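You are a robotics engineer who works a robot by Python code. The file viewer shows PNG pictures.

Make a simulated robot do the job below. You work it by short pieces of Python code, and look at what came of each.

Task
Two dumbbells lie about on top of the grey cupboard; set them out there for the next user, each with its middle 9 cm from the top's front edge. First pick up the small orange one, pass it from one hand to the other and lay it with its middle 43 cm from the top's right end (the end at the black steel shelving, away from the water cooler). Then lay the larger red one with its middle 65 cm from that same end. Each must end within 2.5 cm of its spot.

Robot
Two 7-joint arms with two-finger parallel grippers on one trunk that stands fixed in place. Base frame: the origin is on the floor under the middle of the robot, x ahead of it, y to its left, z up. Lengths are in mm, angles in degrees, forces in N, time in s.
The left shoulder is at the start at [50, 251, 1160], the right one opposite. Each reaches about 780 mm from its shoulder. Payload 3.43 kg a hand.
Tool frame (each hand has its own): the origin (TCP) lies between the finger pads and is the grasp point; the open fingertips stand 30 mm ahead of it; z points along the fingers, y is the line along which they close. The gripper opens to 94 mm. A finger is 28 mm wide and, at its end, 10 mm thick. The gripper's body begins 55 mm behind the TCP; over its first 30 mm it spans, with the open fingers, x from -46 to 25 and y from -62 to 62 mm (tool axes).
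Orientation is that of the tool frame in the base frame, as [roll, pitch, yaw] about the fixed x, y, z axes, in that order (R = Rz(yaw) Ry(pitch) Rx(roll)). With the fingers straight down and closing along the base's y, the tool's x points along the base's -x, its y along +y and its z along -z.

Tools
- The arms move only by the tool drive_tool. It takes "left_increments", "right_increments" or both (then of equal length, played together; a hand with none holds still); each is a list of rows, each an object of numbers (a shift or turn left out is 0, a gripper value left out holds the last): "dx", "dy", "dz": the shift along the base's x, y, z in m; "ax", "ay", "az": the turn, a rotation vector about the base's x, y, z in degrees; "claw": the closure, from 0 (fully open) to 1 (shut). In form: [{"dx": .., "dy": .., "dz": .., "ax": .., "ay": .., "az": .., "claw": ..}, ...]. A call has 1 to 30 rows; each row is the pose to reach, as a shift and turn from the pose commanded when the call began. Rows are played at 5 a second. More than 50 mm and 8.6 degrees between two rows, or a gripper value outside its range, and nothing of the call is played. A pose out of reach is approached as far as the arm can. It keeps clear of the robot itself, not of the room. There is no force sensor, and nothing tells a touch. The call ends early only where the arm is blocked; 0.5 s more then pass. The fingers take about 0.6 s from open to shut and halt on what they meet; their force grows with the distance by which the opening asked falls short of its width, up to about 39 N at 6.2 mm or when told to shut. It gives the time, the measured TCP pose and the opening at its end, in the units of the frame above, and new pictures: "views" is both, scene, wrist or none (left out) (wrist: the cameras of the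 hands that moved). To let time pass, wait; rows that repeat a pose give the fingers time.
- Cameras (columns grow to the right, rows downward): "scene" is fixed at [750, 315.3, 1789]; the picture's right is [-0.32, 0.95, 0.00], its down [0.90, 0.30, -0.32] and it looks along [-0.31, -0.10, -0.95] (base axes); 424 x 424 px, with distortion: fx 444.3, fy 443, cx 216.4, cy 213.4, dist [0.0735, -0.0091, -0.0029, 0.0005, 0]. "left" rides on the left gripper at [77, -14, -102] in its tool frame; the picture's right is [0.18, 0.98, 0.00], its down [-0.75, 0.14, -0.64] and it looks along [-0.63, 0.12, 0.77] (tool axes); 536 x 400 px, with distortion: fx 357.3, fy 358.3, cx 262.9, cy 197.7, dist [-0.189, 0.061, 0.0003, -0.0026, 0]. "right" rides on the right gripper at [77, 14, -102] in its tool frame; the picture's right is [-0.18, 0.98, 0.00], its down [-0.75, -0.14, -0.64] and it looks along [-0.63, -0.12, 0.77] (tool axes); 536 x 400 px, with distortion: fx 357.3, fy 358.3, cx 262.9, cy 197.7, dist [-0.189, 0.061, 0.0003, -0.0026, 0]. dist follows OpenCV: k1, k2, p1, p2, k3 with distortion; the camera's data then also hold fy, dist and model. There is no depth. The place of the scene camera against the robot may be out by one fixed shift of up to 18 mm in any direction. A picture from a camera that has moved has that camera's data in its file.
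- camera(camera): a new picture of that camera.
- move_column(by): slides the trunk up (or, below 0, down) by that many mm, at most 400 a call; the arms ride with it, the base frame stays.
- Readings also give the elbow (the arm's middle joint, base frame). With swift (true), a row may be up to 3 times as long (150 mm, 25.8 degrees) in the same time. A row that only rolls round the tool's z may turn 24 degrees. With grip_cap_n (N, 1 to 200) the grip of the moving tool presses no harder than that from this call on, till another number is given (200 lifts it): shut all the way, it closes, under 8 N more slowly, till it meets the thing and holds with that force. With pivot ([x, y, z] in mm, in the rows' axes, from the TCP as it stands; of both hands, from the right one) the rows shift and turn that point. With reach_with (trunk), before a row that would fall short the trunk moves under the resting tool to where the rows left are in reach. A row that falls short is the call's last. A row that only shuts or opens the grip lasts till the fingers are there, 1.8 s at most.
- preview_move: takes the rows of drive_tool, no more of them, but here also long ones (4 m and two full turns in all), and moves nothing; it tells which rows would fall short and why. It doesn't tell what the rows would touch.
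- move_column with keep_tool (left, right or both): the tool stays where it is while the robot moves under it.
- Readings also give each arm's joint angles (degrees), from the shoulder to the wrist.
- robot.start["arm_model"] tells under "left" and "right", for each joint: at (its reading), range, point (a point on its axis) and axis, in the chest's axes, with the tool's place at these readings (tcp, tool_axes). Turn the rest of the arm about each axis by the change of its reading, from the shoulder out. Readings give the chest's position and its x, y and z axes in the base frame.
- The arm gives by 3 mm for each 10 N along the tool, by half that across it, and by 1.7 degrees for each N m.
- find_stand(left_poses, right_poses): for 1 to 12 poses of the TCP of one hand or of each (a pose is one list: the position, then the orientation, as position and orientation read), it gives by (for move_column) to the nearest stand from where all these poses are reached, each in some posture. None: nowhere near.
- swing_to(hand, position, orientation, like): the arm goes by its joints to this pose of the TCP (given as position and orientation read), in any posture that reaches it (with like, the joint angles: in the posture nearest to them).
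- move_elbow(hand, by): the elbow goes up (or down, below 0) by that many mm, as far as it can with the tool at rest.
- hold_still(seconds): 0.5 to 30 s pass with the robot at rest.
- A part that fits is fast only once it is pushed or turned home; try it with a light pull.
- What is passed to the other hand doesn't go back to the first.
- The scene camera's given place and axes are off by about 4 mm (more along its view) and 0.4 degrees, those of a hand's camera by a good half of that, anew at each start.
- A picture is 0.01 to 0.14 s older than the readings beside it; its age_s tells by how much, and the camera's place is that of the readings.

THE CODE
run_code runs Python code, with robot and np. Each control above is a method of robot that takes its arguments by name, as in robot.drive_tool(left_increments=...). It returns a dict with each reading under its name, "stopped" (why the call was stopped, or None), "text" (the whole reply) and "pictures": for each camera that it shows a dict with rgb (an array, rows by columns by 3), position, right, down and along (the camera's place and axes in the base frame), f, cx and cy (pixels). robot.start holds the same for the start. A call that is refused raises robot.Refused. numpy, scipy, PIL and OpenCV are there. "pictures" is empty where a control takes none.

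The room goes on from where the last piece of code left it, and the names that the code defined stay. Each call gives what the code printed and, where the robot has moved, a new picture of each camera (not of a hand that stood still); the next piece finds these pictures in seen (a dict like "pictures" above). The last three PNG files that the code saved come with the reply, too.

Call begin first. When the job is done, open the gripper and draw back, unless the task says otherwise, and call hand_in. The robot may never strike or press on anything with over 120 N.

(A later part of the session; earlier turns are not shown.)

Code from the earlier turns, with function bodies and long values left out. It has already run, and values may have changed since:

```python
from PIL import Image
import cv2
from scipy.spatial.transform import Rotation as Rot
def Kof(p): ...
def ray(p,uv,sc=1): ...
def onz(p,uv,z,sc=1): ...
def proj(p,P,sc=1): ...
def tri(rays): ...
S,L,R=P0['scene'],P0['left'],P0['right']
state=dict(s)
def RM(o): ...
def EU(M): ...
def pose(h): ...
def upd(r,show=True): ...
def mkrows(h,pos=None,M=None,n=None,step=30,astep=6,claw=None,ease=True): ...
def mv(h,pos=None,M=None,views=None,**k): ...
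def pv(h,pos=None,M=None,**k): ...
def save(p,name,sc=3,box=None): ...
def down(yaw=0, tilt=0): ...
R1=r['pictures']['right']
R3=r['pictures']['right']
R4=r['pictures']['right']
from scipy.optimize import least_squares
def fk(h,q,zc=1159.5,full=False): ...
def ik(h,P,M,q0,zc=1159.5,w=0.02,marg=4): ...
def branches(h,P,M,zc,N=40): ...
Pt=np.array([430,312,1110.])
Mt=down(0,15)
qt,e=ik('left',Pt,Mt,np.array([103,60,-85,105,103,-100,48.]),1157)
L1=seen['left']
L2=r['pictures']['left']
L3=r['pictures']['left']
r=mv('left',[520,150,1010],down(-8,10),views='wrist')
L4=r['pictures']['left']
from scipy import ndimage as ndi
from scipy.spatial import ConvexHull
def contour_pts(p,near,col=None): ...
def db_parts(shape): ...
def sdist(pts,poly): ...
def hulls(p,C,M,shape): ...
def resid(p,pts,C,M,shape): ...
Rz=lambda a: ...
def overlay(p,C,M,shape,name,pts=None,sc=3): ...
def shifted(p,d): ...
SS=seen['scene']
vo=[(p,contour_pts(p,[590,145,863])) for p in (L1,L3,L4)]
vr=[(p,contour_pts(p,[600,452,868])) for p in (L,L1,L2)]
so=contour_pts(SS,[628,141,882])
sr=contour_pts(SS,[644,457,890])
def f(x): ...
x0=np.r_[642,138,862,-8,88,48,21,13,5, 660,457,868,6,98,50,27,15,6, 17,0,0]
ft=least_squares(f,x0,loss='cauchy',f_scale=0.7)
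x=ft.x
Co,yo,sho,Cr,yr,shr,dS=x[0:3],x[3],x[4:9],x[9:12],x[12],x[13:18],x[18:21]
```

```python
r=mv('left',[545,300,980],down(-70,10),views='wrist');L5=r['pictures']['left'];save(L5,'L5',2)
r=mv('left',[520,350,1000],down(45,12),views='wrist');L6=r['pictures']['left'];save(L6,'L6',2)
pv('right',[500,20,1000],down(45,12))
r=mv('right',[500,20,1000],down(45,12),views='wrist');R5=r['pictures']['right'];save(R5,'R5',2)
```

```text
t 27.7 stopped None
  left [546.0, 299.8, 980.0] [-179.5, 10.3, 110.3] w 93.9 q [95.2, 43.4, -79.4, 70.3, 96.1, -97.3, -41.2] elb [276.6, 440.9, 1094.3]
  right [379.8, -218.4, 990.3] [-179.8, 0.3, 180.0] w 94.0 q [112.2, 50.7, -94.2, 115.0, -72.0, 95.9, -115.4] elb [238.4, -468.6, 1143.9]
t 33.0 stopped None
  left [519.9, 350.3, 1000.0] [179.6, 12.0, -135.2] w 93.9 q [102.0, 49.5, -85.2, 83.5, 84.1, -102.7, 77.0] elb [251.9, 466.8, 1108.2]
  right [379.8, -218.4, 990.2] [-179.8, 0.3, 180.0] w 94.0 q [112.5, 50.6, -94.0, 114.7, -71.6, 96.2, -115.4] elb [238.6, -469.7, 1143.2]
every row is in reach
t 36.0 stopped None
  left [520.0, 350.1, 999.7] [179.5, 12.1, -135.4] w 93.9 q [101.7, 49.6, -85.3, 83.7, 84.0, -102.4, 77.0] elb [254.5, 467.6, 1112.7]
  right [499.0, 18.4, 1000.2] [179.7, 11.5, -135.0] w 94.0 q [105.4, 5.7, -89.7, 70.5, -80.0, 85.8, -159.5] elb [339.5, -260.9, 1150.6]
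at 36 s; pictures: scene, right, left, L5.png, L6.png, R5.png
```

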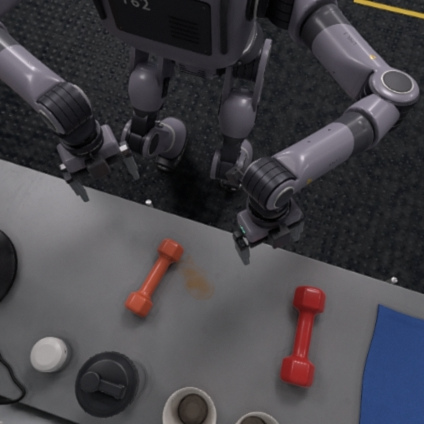

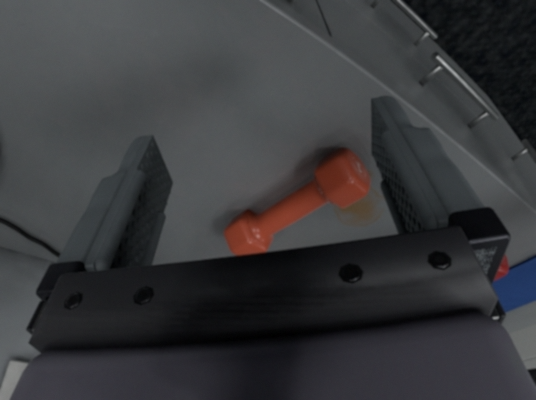

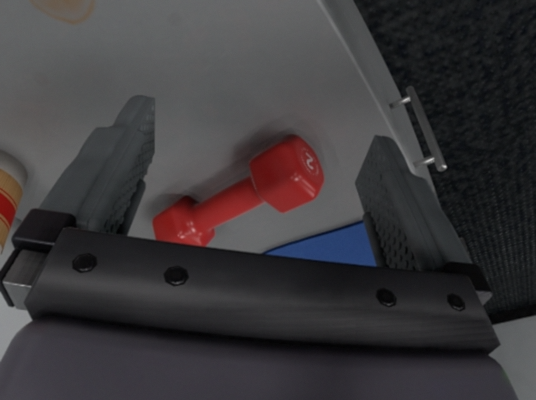

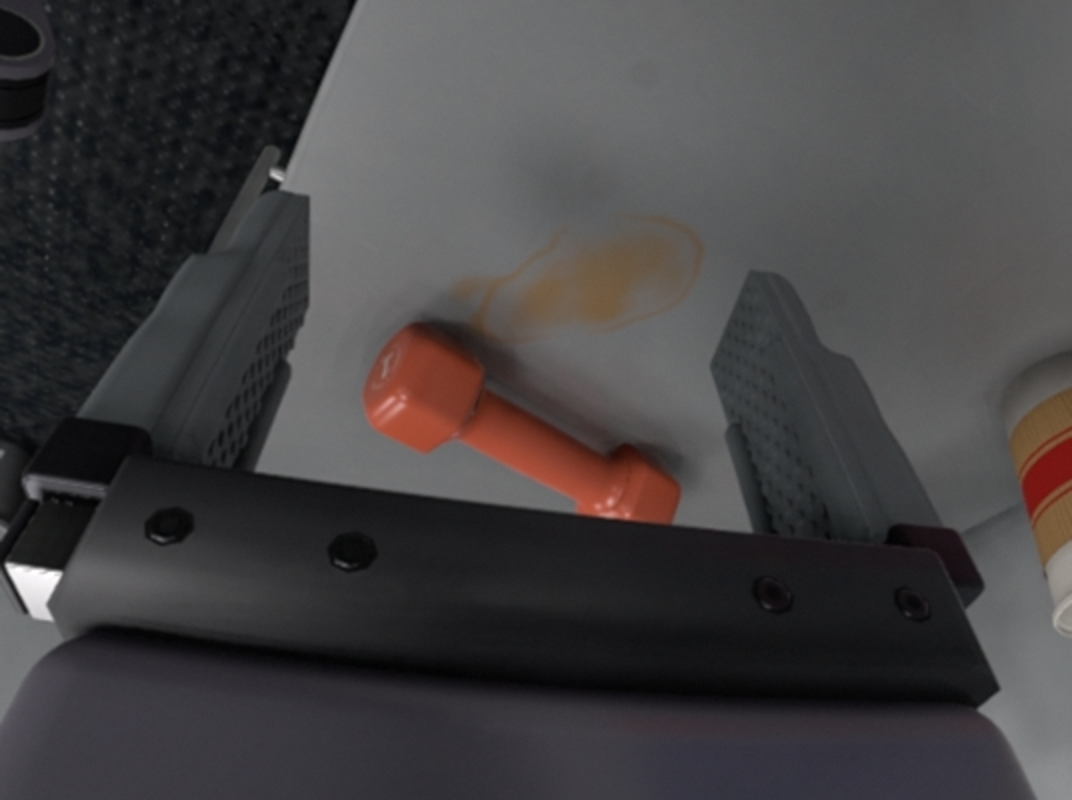

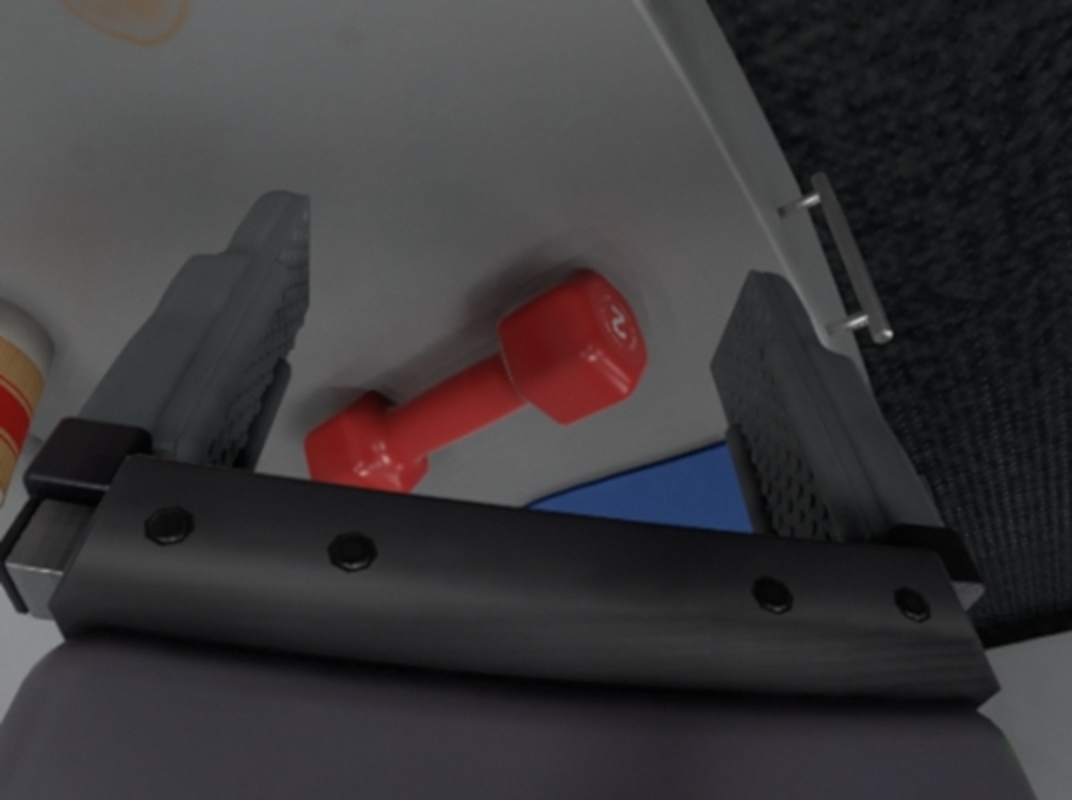

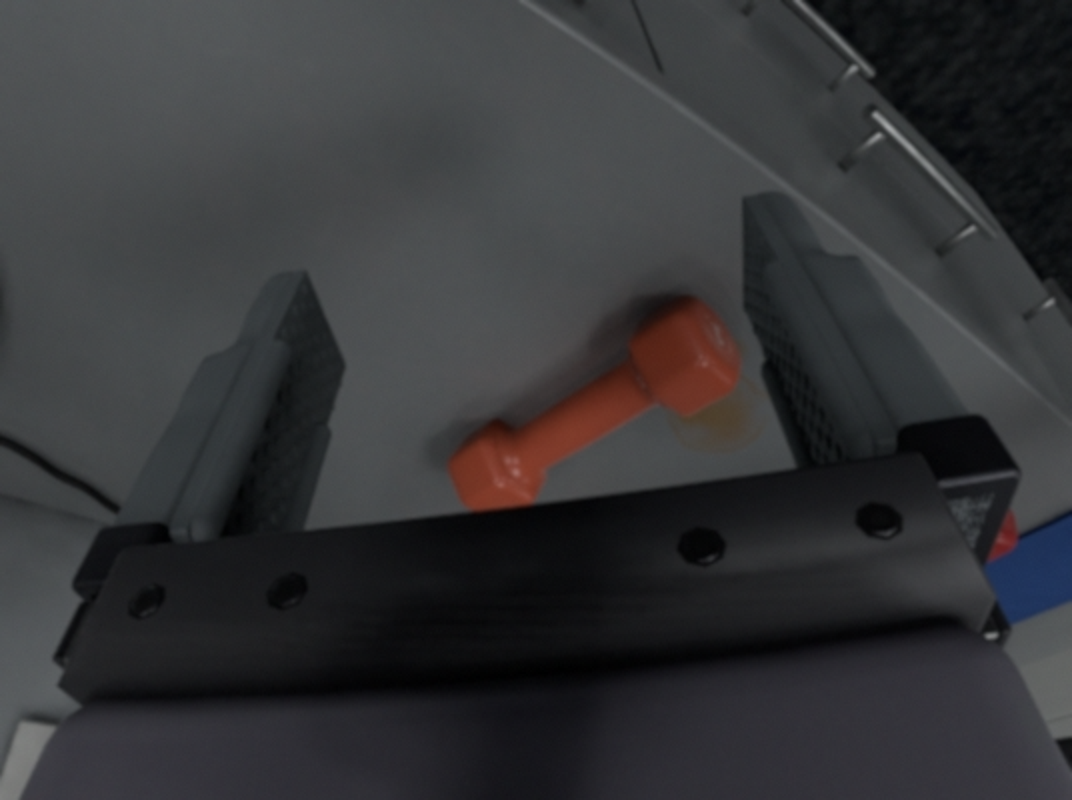

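```python
r=mv('right',[500,70,990],down(5,12),views='wrist');R6=r['pictures']['right']
def corr(p,e):
    A=np.c_[p['right'],p['down'],p['along']];q=dict(p)
    q['position']=p['position']+A@e[:3];A=A@Rot.from_rotvec(e[3:],degrees=True).as_matrix()
    q['right'],q['down'],q['along']=A.T;return q
polyL=np.array([[0,0],[535,0],[535,250],[410,180],[385,130],[370,130],[352,182],[372,262],[130,232],[160,175],[160,90],[125,90],[30,205],[0,205]],np.float32)
polyR=polyL.copy();polyR[:,0]=527-polyR[:,0]
def vis(c,h):
    if h=='S':return c
    pl=polyL if h=='L' else polyR
    return np.array([u for u in c if cv2.pointPolygonTest(pl,(float(u[0]),float(u[1])),False)>0])
VO=[(h,p,vis(contour_pts(p,Co+[-55,10,0]),h)) for h,p in [('L',L1),('L',L3),('L',L4),('L',L5),('R',R5),('R',R6),('S',SS)]]
VR=[(h,p,vis(contour_pts(p,Cr+[-60,-5,0]),h)) for h,p in [('L',L),('L',L1),('L',L2),('L',L6),('S',SS)]]
corn=[(R,(153,478)),(R1,(571,555)),(R3,(670,513)),(R4,(786,595))]
edge=[('L',L,3,[(0,185),(800,294),(1600,466)]),('R',R,3,[(800,351),(1600,243)]),('R',R1,3,[(1310,2)]),('R',R3,3,[(1600,67)]),('R',R4,3,[(1600,218)]),('S',S,3,[(0,477),(600,671),(1272,882)]),
 ('L',L2,3,[(922,0),(1600,272)]),('L',L3,3,[(2,440),(880,2)]),('L',L5,2,[(357,2),(286,178)]),('L',L6,2,[(637,2),(822,332)]),('R',R5,2,[(522,1),(1068,428)])]
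def f2(x,split=False):
    zt=x[0];sho=x[4:9];shr=x[12:17];Co=np.r_[x[1:3],zt+sho[2]];Cr=np.r_[x[9:11],zt+shr[2]]
    E={'L':x[17:23],'R':x[23:29],'S':x[29:35]};xe,ye,sl=x[35:38]
    o=[]
    for h,p,c in VO:o.append(0.4*resid(corr(p,E[h]),c,Co,Rz(x[3]),sho))
    for h,p,c in VR:o.append(0.4*resid(corr(p,E[h]),c,Cr,Rz(x[11]),shr))
    o.append(np.concatenate([(proj(corr(p,E['R']),[xe,ye,zt-1],3)[0]-u)/3 for p,u in corn]))
    e=[]
    for h,p,sc,us in edge:
        for u in us:
            X=onz(corr(p,E[h]),u,zt-1,sc);e.append((X[0]-xe-sl*(X[1]-ye)/1000)/1.2)
    o.append(np.array(e))
    o.append(np.r_[E['L'][:3]/1.8,E['L'][3:]/.2,E['R'][:3]/1.8,E['R'][3:]/.2,E['S'][:3]/10,E['S'][3:]/.35])
    return o if split else np.concatenate(o)
x0=np.r_[848,Co[:2],yo,sho,Cr[:2],yr,shr,np.zeros(18),493,-400,0]
ft=least_squares(f2,x0,loss='soft_l1',f_scale=1.0,max_nfev=25);x=ft.x
np.set_printoptions(precision=2)
print('zt',x[0],'or',x[1:9],'red',x[9:17]);print(x[17:23],x[23:29],x[29:35],x[35:])
o=f2(x,True);print([round(float(np.median(abs(a))/.4),2) for a in o[:-3]]);print(o[-3],o[-2])
np.set_printoptions(precision=1)
```

```text
t 38.4 stopped None
  left [520.0, 350.2, 999.7] [179.5, 12.1, -135.4] w 93.9 q [101.7, 49.6, -85.3, 83.7, 84.0, -102.4, 77.0] elb [254.5, 467.6, 1112.7]
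  right [501.8, 70.3, 990.9] [-179.6, 12.1, -174.8] w 94.0 q [107.3, -8.6, -94.6, 57.9, -82.5, 87.5, -118.9] elb [326.7, -186.1, 1154.8]
zt 848.2519362980586 or [633.6  151.06 -10.12  79.74  47.61  22.1   13.25   1.92] red [649.32 470.93   4.9   94.47  44.93  27.24  14.51   8.23]
[-0.13 -1.3  -4.61  0.14 -0.03  0.26] [ 0.19 -2.69 -4.65  0.01 -0.15  0.05] [ 1.06  2.02  1.62 -0.63  0.52  0.08] [ 487.1  -397.18    1.45]
[0.31, 0.53, 0.47, 0.73, 0.5, 0.56, 0.28, 0.36, 0.28, 0.49, 0.51, 0.17]
[-0.13  0.52 -1.04  0.26  0.62 -0.72  0.04  0.03] [ 0.23  0.12  0.69 -2.05 -1.52  0.31 -0.16  0.12 -0.28  1.   -1.04  1.04
  0.34 -2.64  0.16 -0.36  0.19 -0.11 -1.4   0.33  3.3 ]
at 38 s; pictures: scene, right
```

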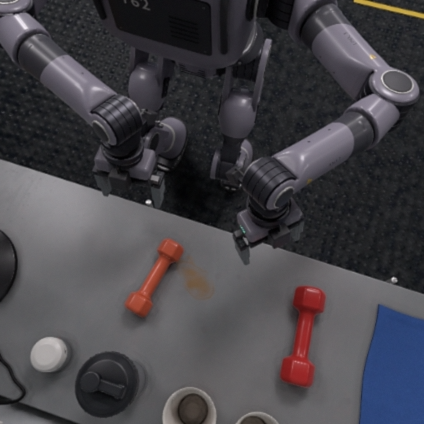

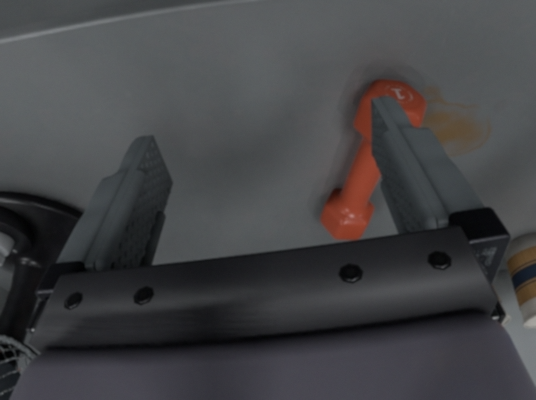

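```python
for h,p in(('left',L6),('right',R6)):
    P,M=pose(h)
    print(h,(p['position']-P)@M)
    for t in [(14,-47,30),(-14,-47,30),(14,47,30),(-14,47,30),(10,-47,30),(10,47,30),(-10,47,30)]:
        print(t,proj(p,P+M@np.array(t),3)[0])
x1=x.copy();x1[4:9]=[82.5,44,22.3,13.2,6.8]
ft=least_squares(f2,x1,loss='cauchy',f_scale=0.6,max_nfev=40,x_scale=np.r_[np.ones(17),[1,1,1,.2,.2,.2]*3,1,1,1]);x=ft.x
np.set_printoptions(precision=2)
print(ft.status,'zt',x[0],'or',x[1:9],'red',x[9:17]);print(x[17:23],x[23:29],x[29:35],x[35:])
o=f2(x,True);print([round(float(np.median(abs(a))/.4),2) for a in o[:-3]]);print(o[-3],o[-2])
np.set_printoptions(precision=1)
Co=np.r_[x[1:3],x[0]+x[6]]
overlay(corr(L5,x[17:23]),Co,Rz(x[3]),x[4:9],'o1',VO[3][2],2);overlay(corr(R5,x[23:29]),Co,Rz(x[3]),x[4:9],'o2',VO[4][2],2);overlay(corr(R6,x[23:29]),Co,Rz(x[3]),x[4:9],'o3',VO[5][2],2)
```

```text
left [  76.6  -14.2 -102.4]
(14, -47, 30) [457.3 272.9]
(-14, -47, 30) [455.9 449.2]
(14, 47, 30) [1129.5  390.3]
(-14, 47, 30) [1064.5  544.1]
(10, -47, 30) [456.9 300.3]
(10, 47, 30) [1119.6  414. ]
(-10, 47, 30) [1073.2  523.9]
right [  77.    14.2 -101.1]
(14, -47, 30) [444.  394.1]
(-14, -47, 30) [510.2 548.9]
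(14, 47, 30) [1120.2  279.6]
(-14, 47, 30) [1121.4  455.6]
(10, -47, 30) [454.1 418.1]
(10, 47, 30) [1120.6  306.9]
(-10, 47, 30) [1121.4  432.6]
2 zt 844.5489063823293 or [633.74 151.04 -10.16  83.37  43.99  22.32  13.28   6.21] red [649.32 471.07   4.9   94.5   45.12  27.43  14.52   8.35]
[ 0.26 -4.19 -3.02  0.09 -0.06  0.27] [-0.1  -5.5  -3.77 -0.02 -0.18  0.08] [ 7.9  11.65  2.33 -0.1   0.09  0.06] [ 486.39 -397.53    2.2 ]
[0.31, 0.44, 0.31, 0.71, 0.44, 0.34, 0.22, 0.24, 0.24, 0.52, 0.48, 0.15]
[ 0.52  0.55 -0.91  0.33  0.65 -0.66 -0.23 -0.01] [-0.06 -0.24  0.23 -2.3  -1.78  0.13 -0.25  0.21 -0.06  0.9  -1.48  0.84
  0.1  -2.57  0.13 -0.31  0.25 -0.24 -1.57  0.36  3.41]
at 38 s; pictures: o1.png, o2.png, o3.png
```

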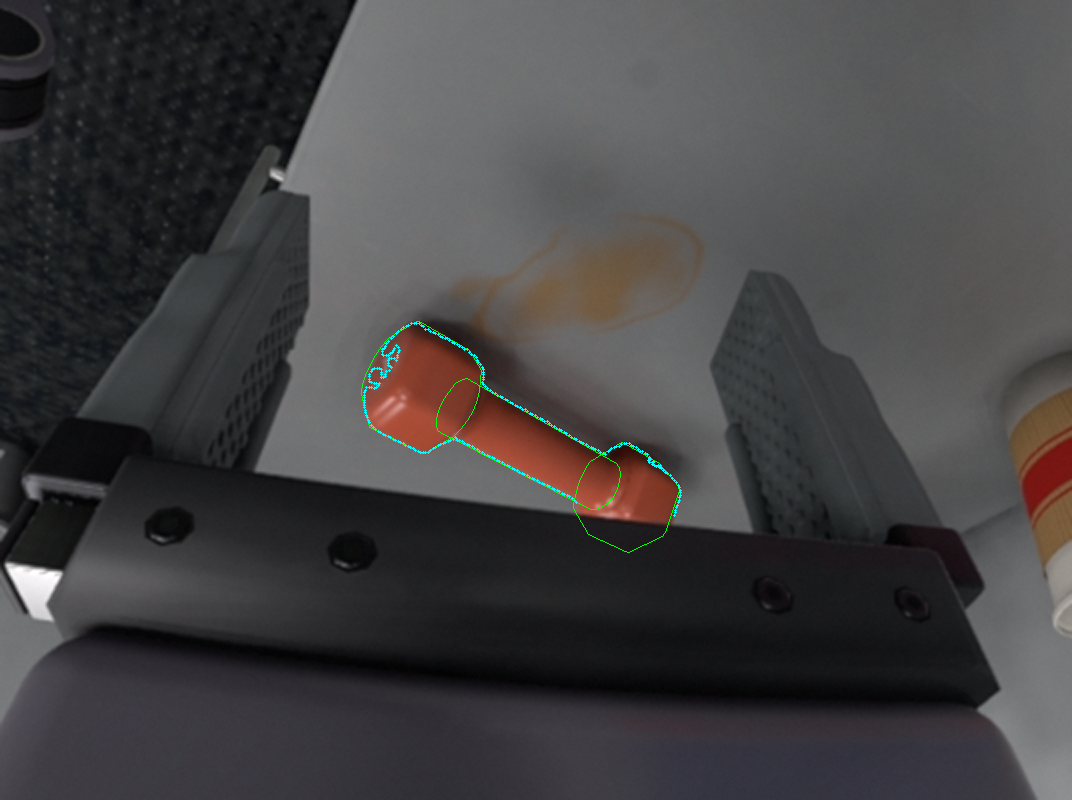

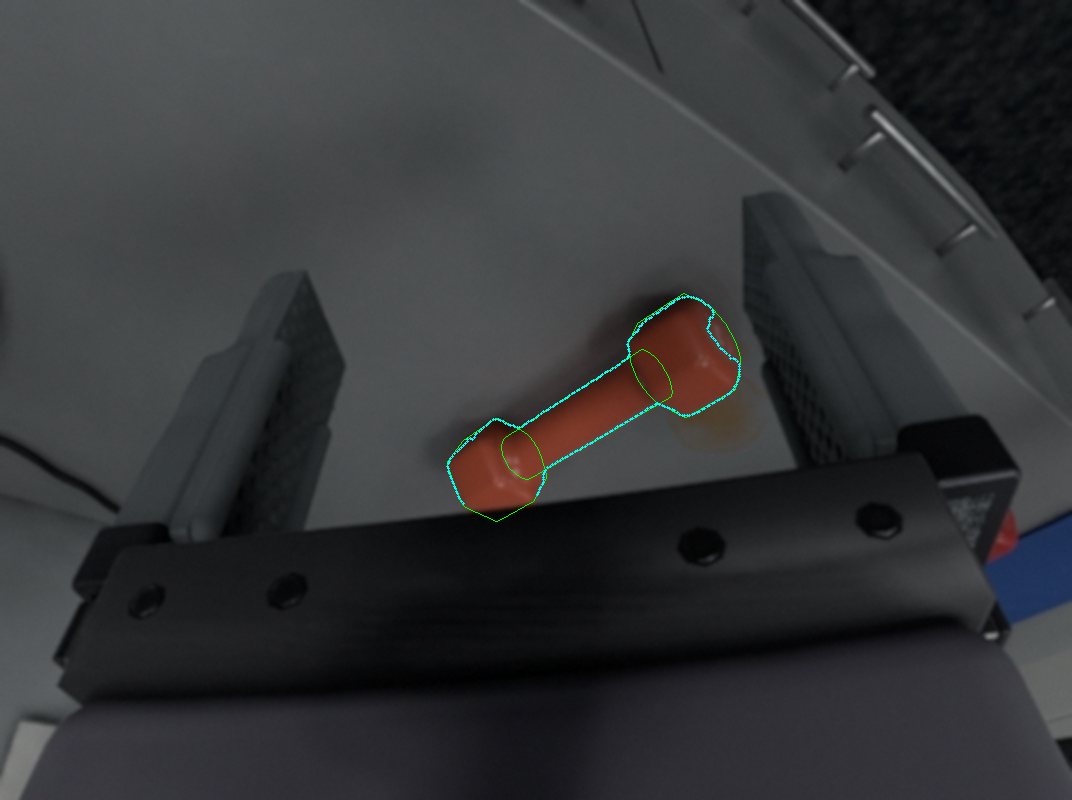

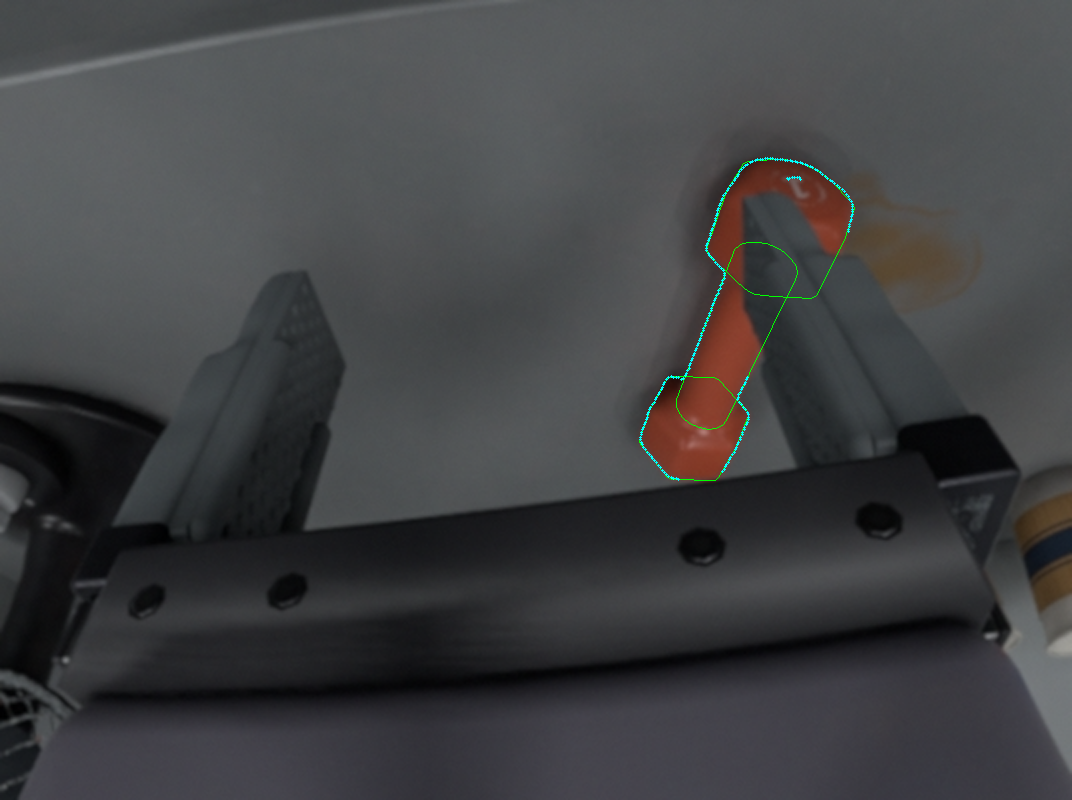

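```python
xfit=x.copy();sho=x[4:9].copy();shr=x[12:17].copy()
Co=np.array([634.5,151,868.5]);yo=-10.1
Rx=lambda a:Rot.from_euler('x',a,degrees=True).as_matrix()
zc=state['chest position'][2];print(zc)
ML=down(yo,10);G=Co-18*Rz(yo)[:,0];Pg=G-14*ML[:,2];print(Pg)
ql=np.array(state['left_joint angles']);qr=np.array(state['right_joint angles'])
def chk(h,P,M,q0,nm=''):
    q,e=ik(h,np.array(P,float),M,q0,zc);pts=fk(h,q,zc,True)[2];print(nm,q,round(e,2),'elb',pts[3],'wr',pts[5]);return q
q=chk('left',Pg,ML,ql,'pick')
q=chk('left',[530,140,1000],Rx(-90)@down(),q,'hand L')
q=chk('right',[565,112,1000],Rx(90)@down(),qr,'hand R')
q=chk('right',[579,11,882],down(-90,-10),qr,'place R')
q=chk('left',[645,471,885],down(5,18),ql,'pick red')
q=chk('left',[579,255,885],down(-90,18),q,'place red')
mv('right',[420,-170,1020],down(0,10))
r=mv('left',Pg-110*ML[:,2],ML,views='wrist');L7=r['pictures']['left']
overlay(L7,Co,Rz(yo),sho,'o1',None,2)
```

```text
1067.9
[614.4 154.6 882.3]
pick [ 88.8  17.1 -86.9  54.4  82.8 -82.6  27.4] 0.02 elb [ 340.7  319.  1062.7] wr [ 581.9  160.4 1069.4]
hand L [ 53.2  34.6 -37.   74.4 136.  -71.1  17.5] 0.01 elb [261.6 409.8 929.8] wr [ 530.  330. 1000.]
hand R [  65.1   -0.7  -47.1   50.2  -55.9   55.2 -165.4] 0.02 elb [ 325.8 -233.2  954.8] wr [ 565.  -78. 1000.]
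place R [ 91.6  -8.9 -95.5  29.7 -76.3  82.4 -52.1] 0.01 elb [ 341.2 -185.7 1074.3] wr [ 579.   -22.  1069.1]
pick red [ 88.   35.7 -83.4  28.4  85.2 -73.2  -2.6] 0.07 elb [ 303.5  408.5 1061.6] wr [ 586.4  465.9 1065.7]
place red [ 84.1  34.7 -78.1  57.7  98.  -87.7 -67.5] 0.01 elb [ 305.5  403.8 1045.8] wr [ 579.   313.7 1065.7]
t 41.2 stopped None
  left [519.9, 350.0, 999.9] [179.5, 12.1, -135.4] w 93.9 q [101.6, 49.7, -85.3, 83.8, 84.0, -102.2, 77.0] elb [253.8, 465.7, 1113.7]
  right [419.7, -169.0, 1019.7] [179.7, 10.0, -179.8] w 94.0 q [114.4, 40.8, -92.8, 109.2, -77.4, 92.4, -111.7] elb [264.9, -428.9, 1168.8]
t 44.2 stopped None
  left [593.1, 158.9, 989.8] [-179.7, 9.6, 170.1] w 93.9 q [98.3, 19.1, -82.6, 58.3, 86.9, -94.2, 29.3] elb [335.1, 328.9, 1114.7]
  right [420.2, -169.1, 1019.9] [179.8, 10.0, -179.8] w 94.0 q [114.5, 40.7, -92.8, 109.0, -77.3, 92.5, -111.8] elb [268.7, -428.3, 1167.5]
at 44 s; pictures: scene, right, left, o1.png
```

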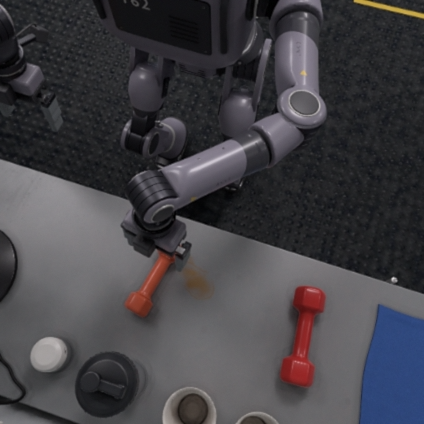

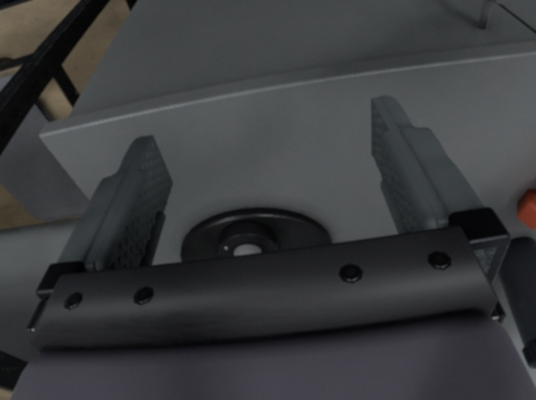

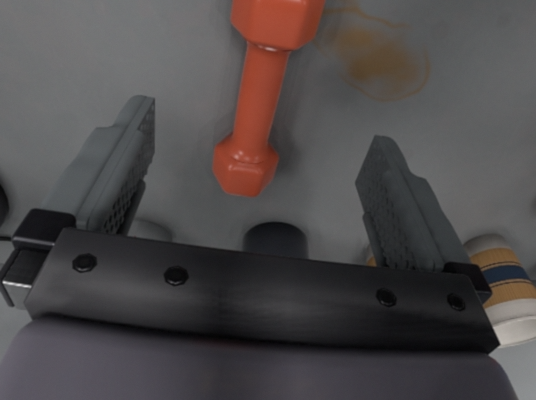

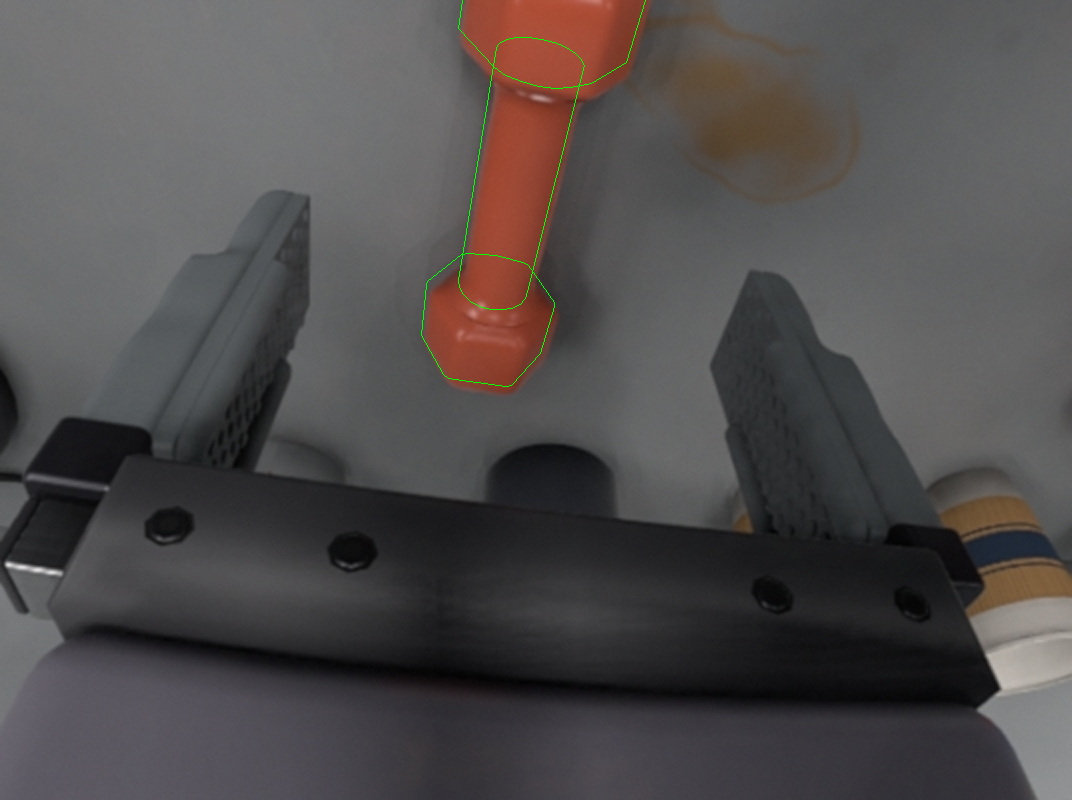

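```python
EL=np.array([0.1,-2.5,-1.5,0.09,-0.06,0.27]);ER=np.array([0,-3,-1.8,0,-0.18,0.08])
def fitC(views,C0,M,shape,full=False):
    def g(v):
        Mm=Rot.from_rotvec(v[3:6],degrees=True).as_matrix()@M if full else Rz(v[3])@M
        return np.concatenate([resid(p,c,v[:3],Mm,shape) for p,c in views])
    r=least_squares(g,np.r_[C0,[0]*(3 if full else 1)],loss='cauchy',f_scale=1.0)
    return r.x,float(np.median(abs(r.fun)))
r=mv('left',Pg-45*ML[:,2],ML,views='wrist');L8=robot.camera(camera='left')['pictures']['left']
for nm,E in(('raw',np.zeros(6)),('mid',EL),('fit',xfit[17:23])):
    vs=[(corr(p,E),vis(contour_pts(p,Co),'L')) for p in(L4,L7,L8)]
    print(nm,[fitC([v],Co,Rz(yo),sho) for v in vs],fitC(vs,Co,Rz(yo),sho))
overlay(corr(L8,EL),Co,Rz(yo),sho,'o1',vs[2][1],2)
```

```text
t 45.3 stopped None
  left [609.0, 156.4, 926.7] [180.0, 10.0, 170.2] w 93.9 q [91.8, 17.9, -83.8, 56.3, 82.9, -87.7, 28.4] elb [340.3, 322.2, 1081.9]
  right [420.2, -168.9, 1018.5] [179.8, 10.0, -179.9] w 94.0 q [114.4, 40.7, -92.8, 109.0, -77.3, 92.5, -111.8] elb [268.7, -428.3, 1167.5]
raw [(array([638.3, 151. , 869.5,   0.1]), 0.26285773865358153), (array([639. , 151.9, 868.8,   0.1]), 0.2790226091059496), (array([603.5,  89.2, 869. ,   2.4]), 0.33259149769690793)] (array([639.3, 151.6, 868.3,   0.1]), 0.5839257835964132)
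mid [(array([635.3, 150.7, 868. ,  -0.1]), 0.2769404479914506), (array([636. , 152. , 867.5,  -0.1]), 0.29626185663336224), (array([600.1,  89.3, 867.7,   2.2]), 0.3176715847567503)] (array([636.6, 151.6, 866.5,  -0.1]), 0.6993721580679957)
fit [(array([633.1, 150.8, 867.7,  -0.1]), 0.277094313549209), (array([633.7, 152.1, 867.2,  -0.1]), 0.2962865977014182), (array([597.9,  89.4, 867.3,   2.2]), 0.3175715964325595)] (array([634.4, 151.7, 866.1,  -0.1]), 0.7152261128104523)
at 45 s; pictures: scene, left, o1.png
```

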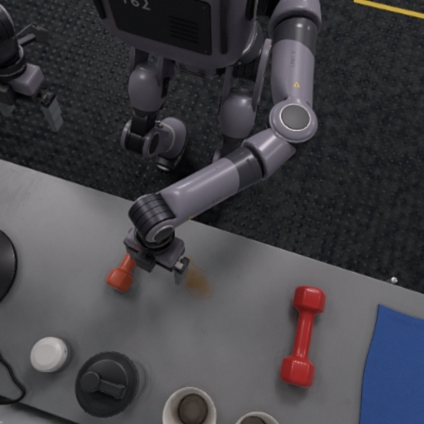

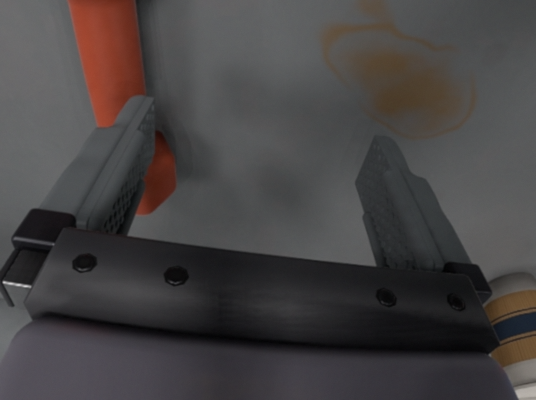

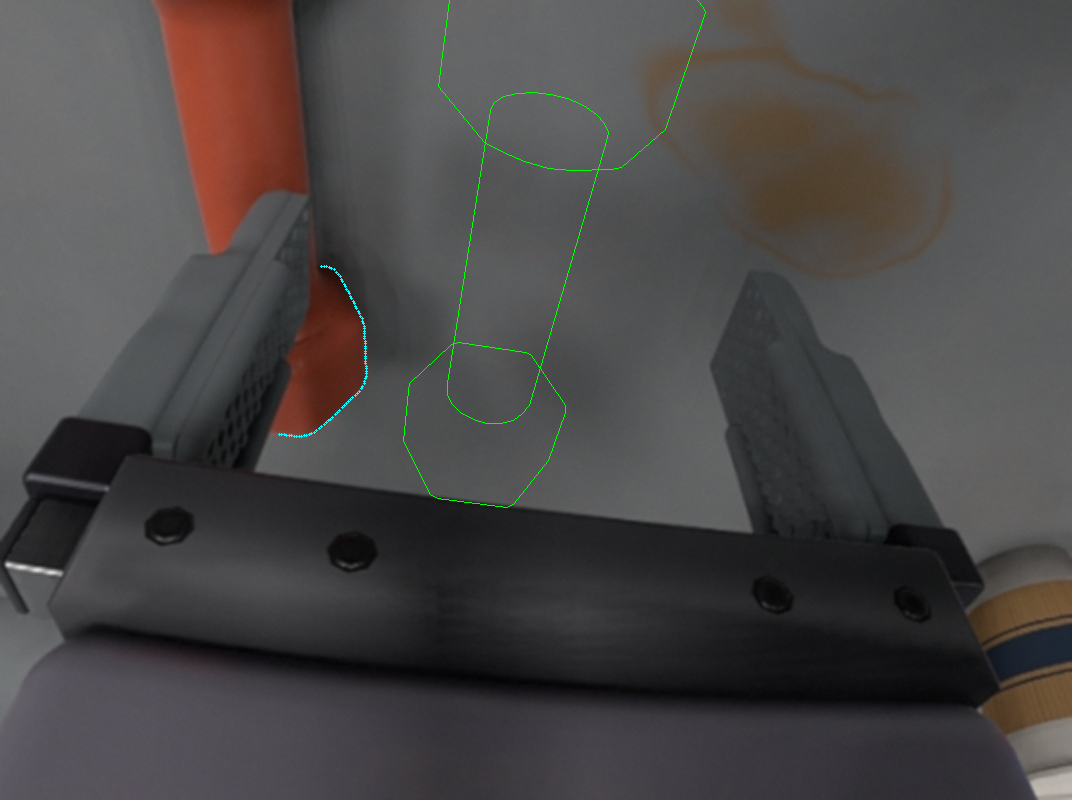

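```python
L8w=r['pictures']['left'];save(L8w,'L8w',1)
r=mv('left',Pg-130*ML[:,2],ML)
r=mv('left',[520,105,1010],down(-8,10),views='both');L9=r['pictures']['left'];S9=r['pictures']['scene']
ES=xfit[29:35]
C1=np.array([600,89,867.5])
vs=[(corr(L9,EL),vis(contour_pts(L9,C1),'L'))]
v,e=fitC(vs,C1,Rz(-8),sho);print(v,e)
print(fitC([(corr(S9,ES),contour_pts(S9,C1))],C1,Rz(-8),sho))
overlay(corr(L9,EL),v[:3],Rz(-8+v[3]),sho,'o1',vs[0][1],2);save(S9,'S9')
```

```text
t 46.7 stopped None
  left [591.2, 157.2, 1011.2] [-180.0, 10.1, 169.6] w 93.9 q [98.6, 18.9, -80.0, 58.8, 85.2, -96.3, 29.4] elb [331.5, 328.2, 1122.8]
  right [420.1, -168.9, 1018.6] [179.7, 10.0, -179.9] w 94.0 q [113.8, 40.9, -93.2, 109.6, -78.1, 91.8, -111.5] elb [267.3, -431.4, 1170.0]
t 48.1 stopped None
  left [519.3, 104.3, 1009.1] [-179.8, 10.1, 172.1] w 93.9 q [97.5, 21.1, -77.9, 79.8, 86.5, -99.4, 50.5] elb [333.4, 340.9, 1116.6]
  right [420.1, -168.9, 1018.5] [179.7, 9.9, -179.9] w 94.0 q [113.8, 40.9, -93.2, 109.6, -78.1, 91.8, -111.5] elb [267.3, -431.4, 1170.0]
[595.9  81.3 867.9   1.3] 0.28241701509858014
(array([590.7,  77.5, 858.3,   1.6]), 0.20415137434958877)
at 48 s; pictures: scene, left, L8w.png, o1.png, S9.png
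```

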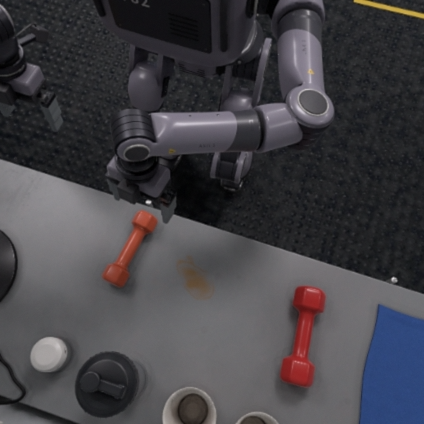

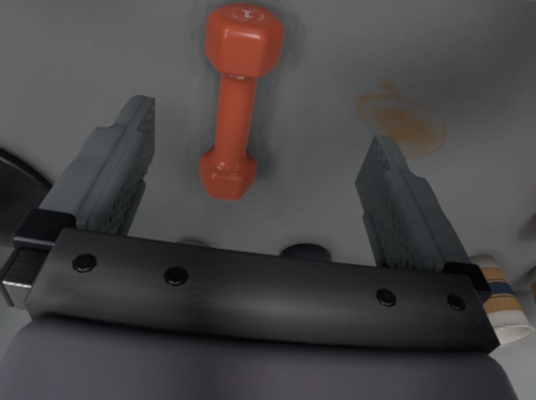

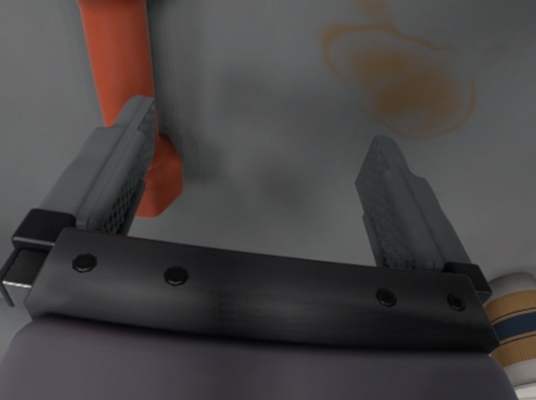

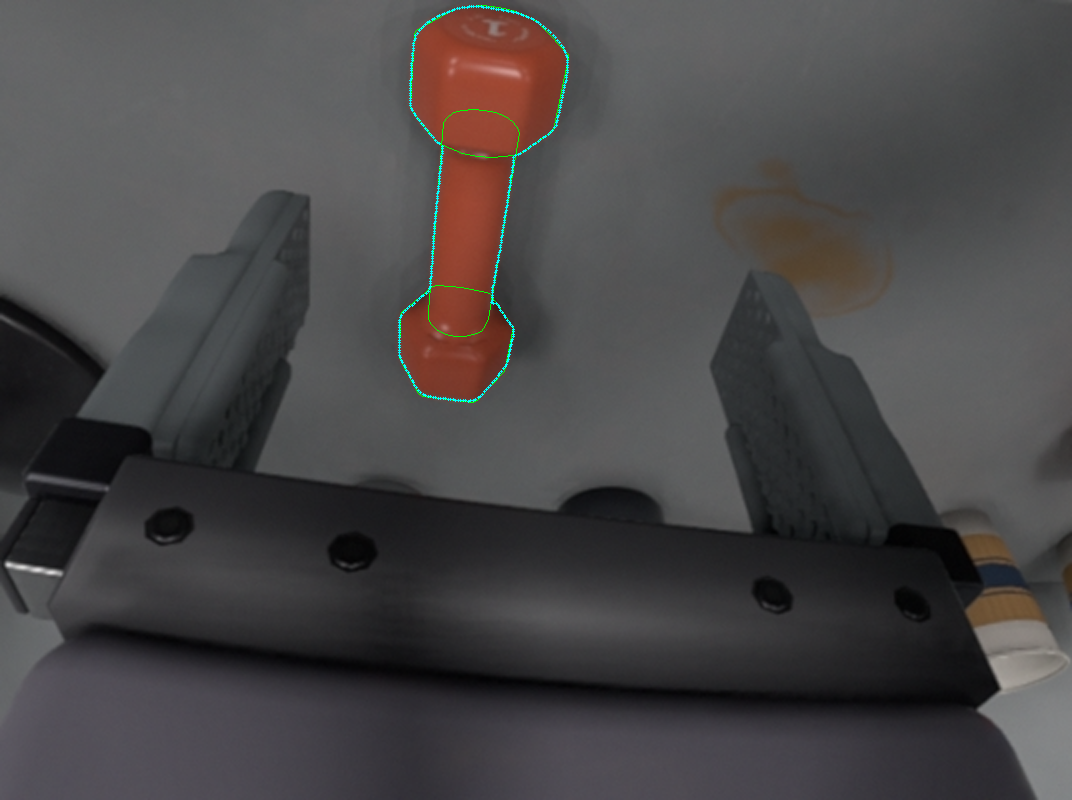

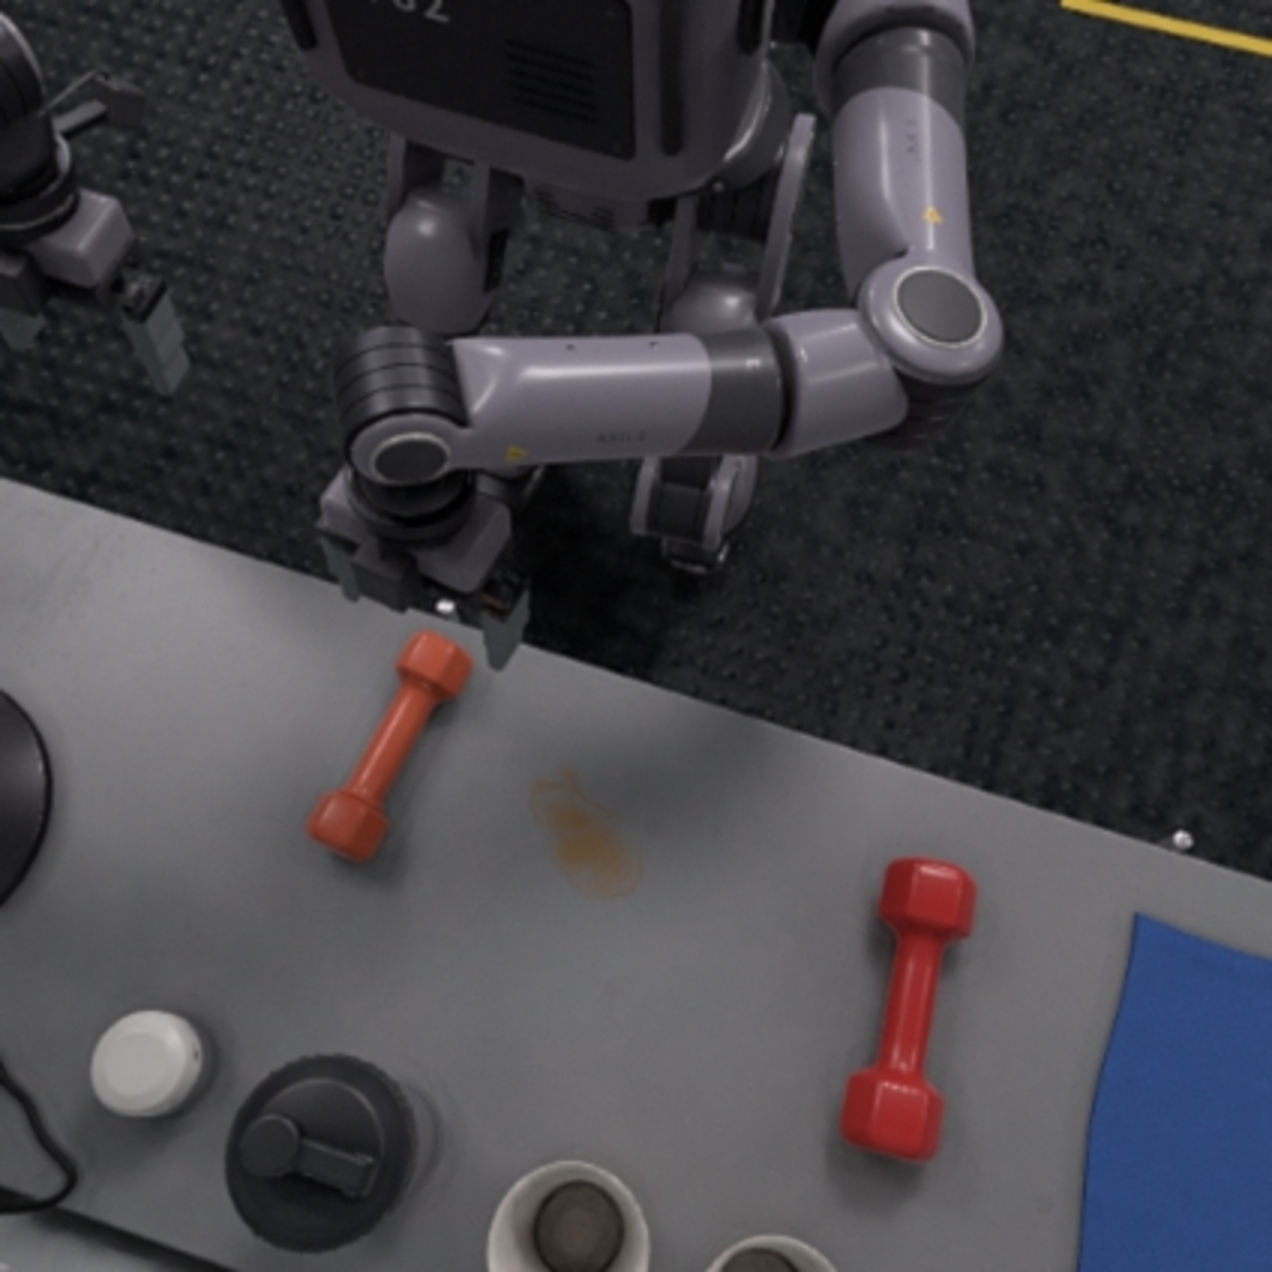

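```python
Co=np.array([595.7,81.3,867.8]);yo=-6.7
ML=down(yo,10);G=Co-18*Rz(yo)[:,0];Pg=G-14*ML[:,2];print(Pg)
def look(h,C,M,shape,E,name=None,full=False):
    p=robot.camera(camera=h)['pictures'][h];c=vis(contour_pts(p,C),h[0].upper());p=corr(p,E)
    v,e=fitC([(p,c)],C,M,shape,full);print('seen',v,round(e,2),len(c))
    if name: overlay(p,v[:3],(Rot.from_rotvec(v[3:6],degrees=True).as_matrix() if full else Rz(v[3]))@M,shape,name,c,2)
    return v
mv('left',Pg-110*ML[:,2],ML);look('left',Co,Rz(yo),sho,EL)
mv('left',Pg-55*ML[:,2],ML);upd(robot.hold_still(seconds=1));look('left',Co,Rz(yo),sho,EL,'o1')
```

```text
[575.4  83.7 881.6]
t 49.2 stopped None
  left [556.6, 86.0, 989.0] [179.5, 9.9, 173.0] w 93.9 q [96.1, 13.7, -79.7, 66.7, 83.2, -96.6, 45.4] elb [341.5, 305.0, 1110.2]
  right [419.8, -168.6, 1018.8] [179.8, 10.0, -179.8] w 94.0 q [113.8, 40.9, -93.2, 109.7, -78.1, 91.8, -111.5] elb [268.1, -433.6, 1170.4]
seen [596.3  81.6 868.5   0. ] 0.25 339
t 50.3 stopped None
  left [565.6, 85.1, 936.7] [179.9, 10.1, 173.5] w 93.9 q [91.8, 13.8, -83.0, 66.2, 81.2, -90.5, 45.4] elb [343.1, 304.3, 1086.1]
  right [419.9, -168.7, 1018.7] [179.7, 10.0, -179.9] w 94.0 q [113.9, 40.9, -93.1, 109.5, -77.9, 91.9, -111.5] elb [269.0, -430.6, 1169.8]
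t 51.3 stopped None
  left [565.5, 85.0, 937.2] [179.9, 10.2, 173.5] w 93.9 q [91.8, 13.8, -82.9, 66.2, 81.2, -90.5, 45.4] elb [343.1, 304.3, 1086.1]
  right [419.9, -168.8, 1018.7] [179.7, 10.0, -179.9] w 94.0 q [113.9, 40.9, -93.1, 109.5, -77.9, 91.9, -111.5] elb [269.0, -430.6, 1169.8]
seen [594.7  82.1 866.8   0. ] 0.39 470
at 51 s; pictures: scene, left, o1.png
```

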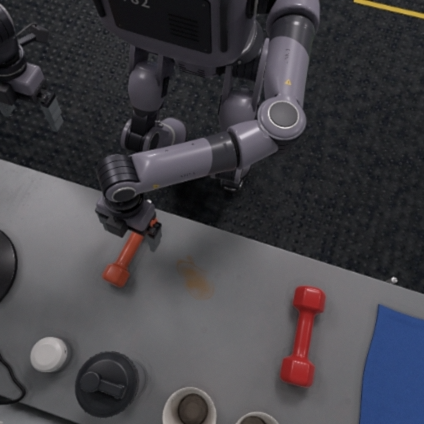

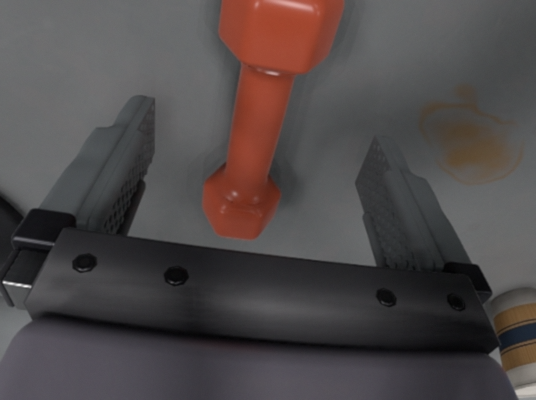

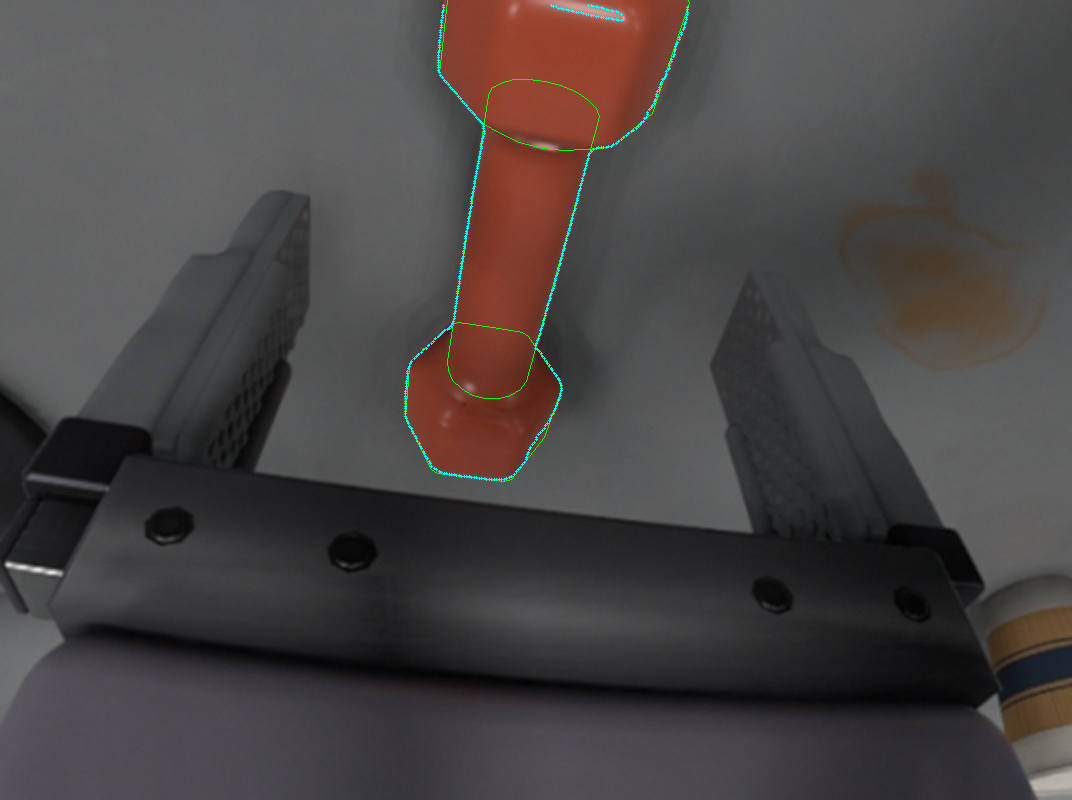

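```python
Co=np.array([595.2,81.9,867.3]);G=Co-18*Rz(yo)[:,0];Pg=G-14*ML[:,2];print(Pg)
mv('left',Pg,ML,step=12)
v=look('left',Co,Rz(yo),sho,EL,'o1')
P,M=pose('left');print('centre in tool',(v[:3]-P)@M)
```

```text
[574.9  84.3 881.1]
t 53.1 stopped None
  left [576.5, 84.3, 881.7] [-179.7, 9.9, 173.1] w 93.9 q [86.3, 12.7, -84.3, 63.1, 77.9, -85.3, 43.3] elb [343.4, 295.7, 1058.5]
  right [419.9, -168.8, 1018.7] [179.7, 10.0, -179.9] w 94.0 q [113.9, 40.9, -93.1, 109.5, -77.9, 91.9, -111.5] elb [269.0, -430.6, 1169.8]
seen [594.1  82.4 867.8   0.2] 0.84 517
centre in tool [-15.    0.3  16.7]
at 53 s; pictures: scene, left, o1.png
```

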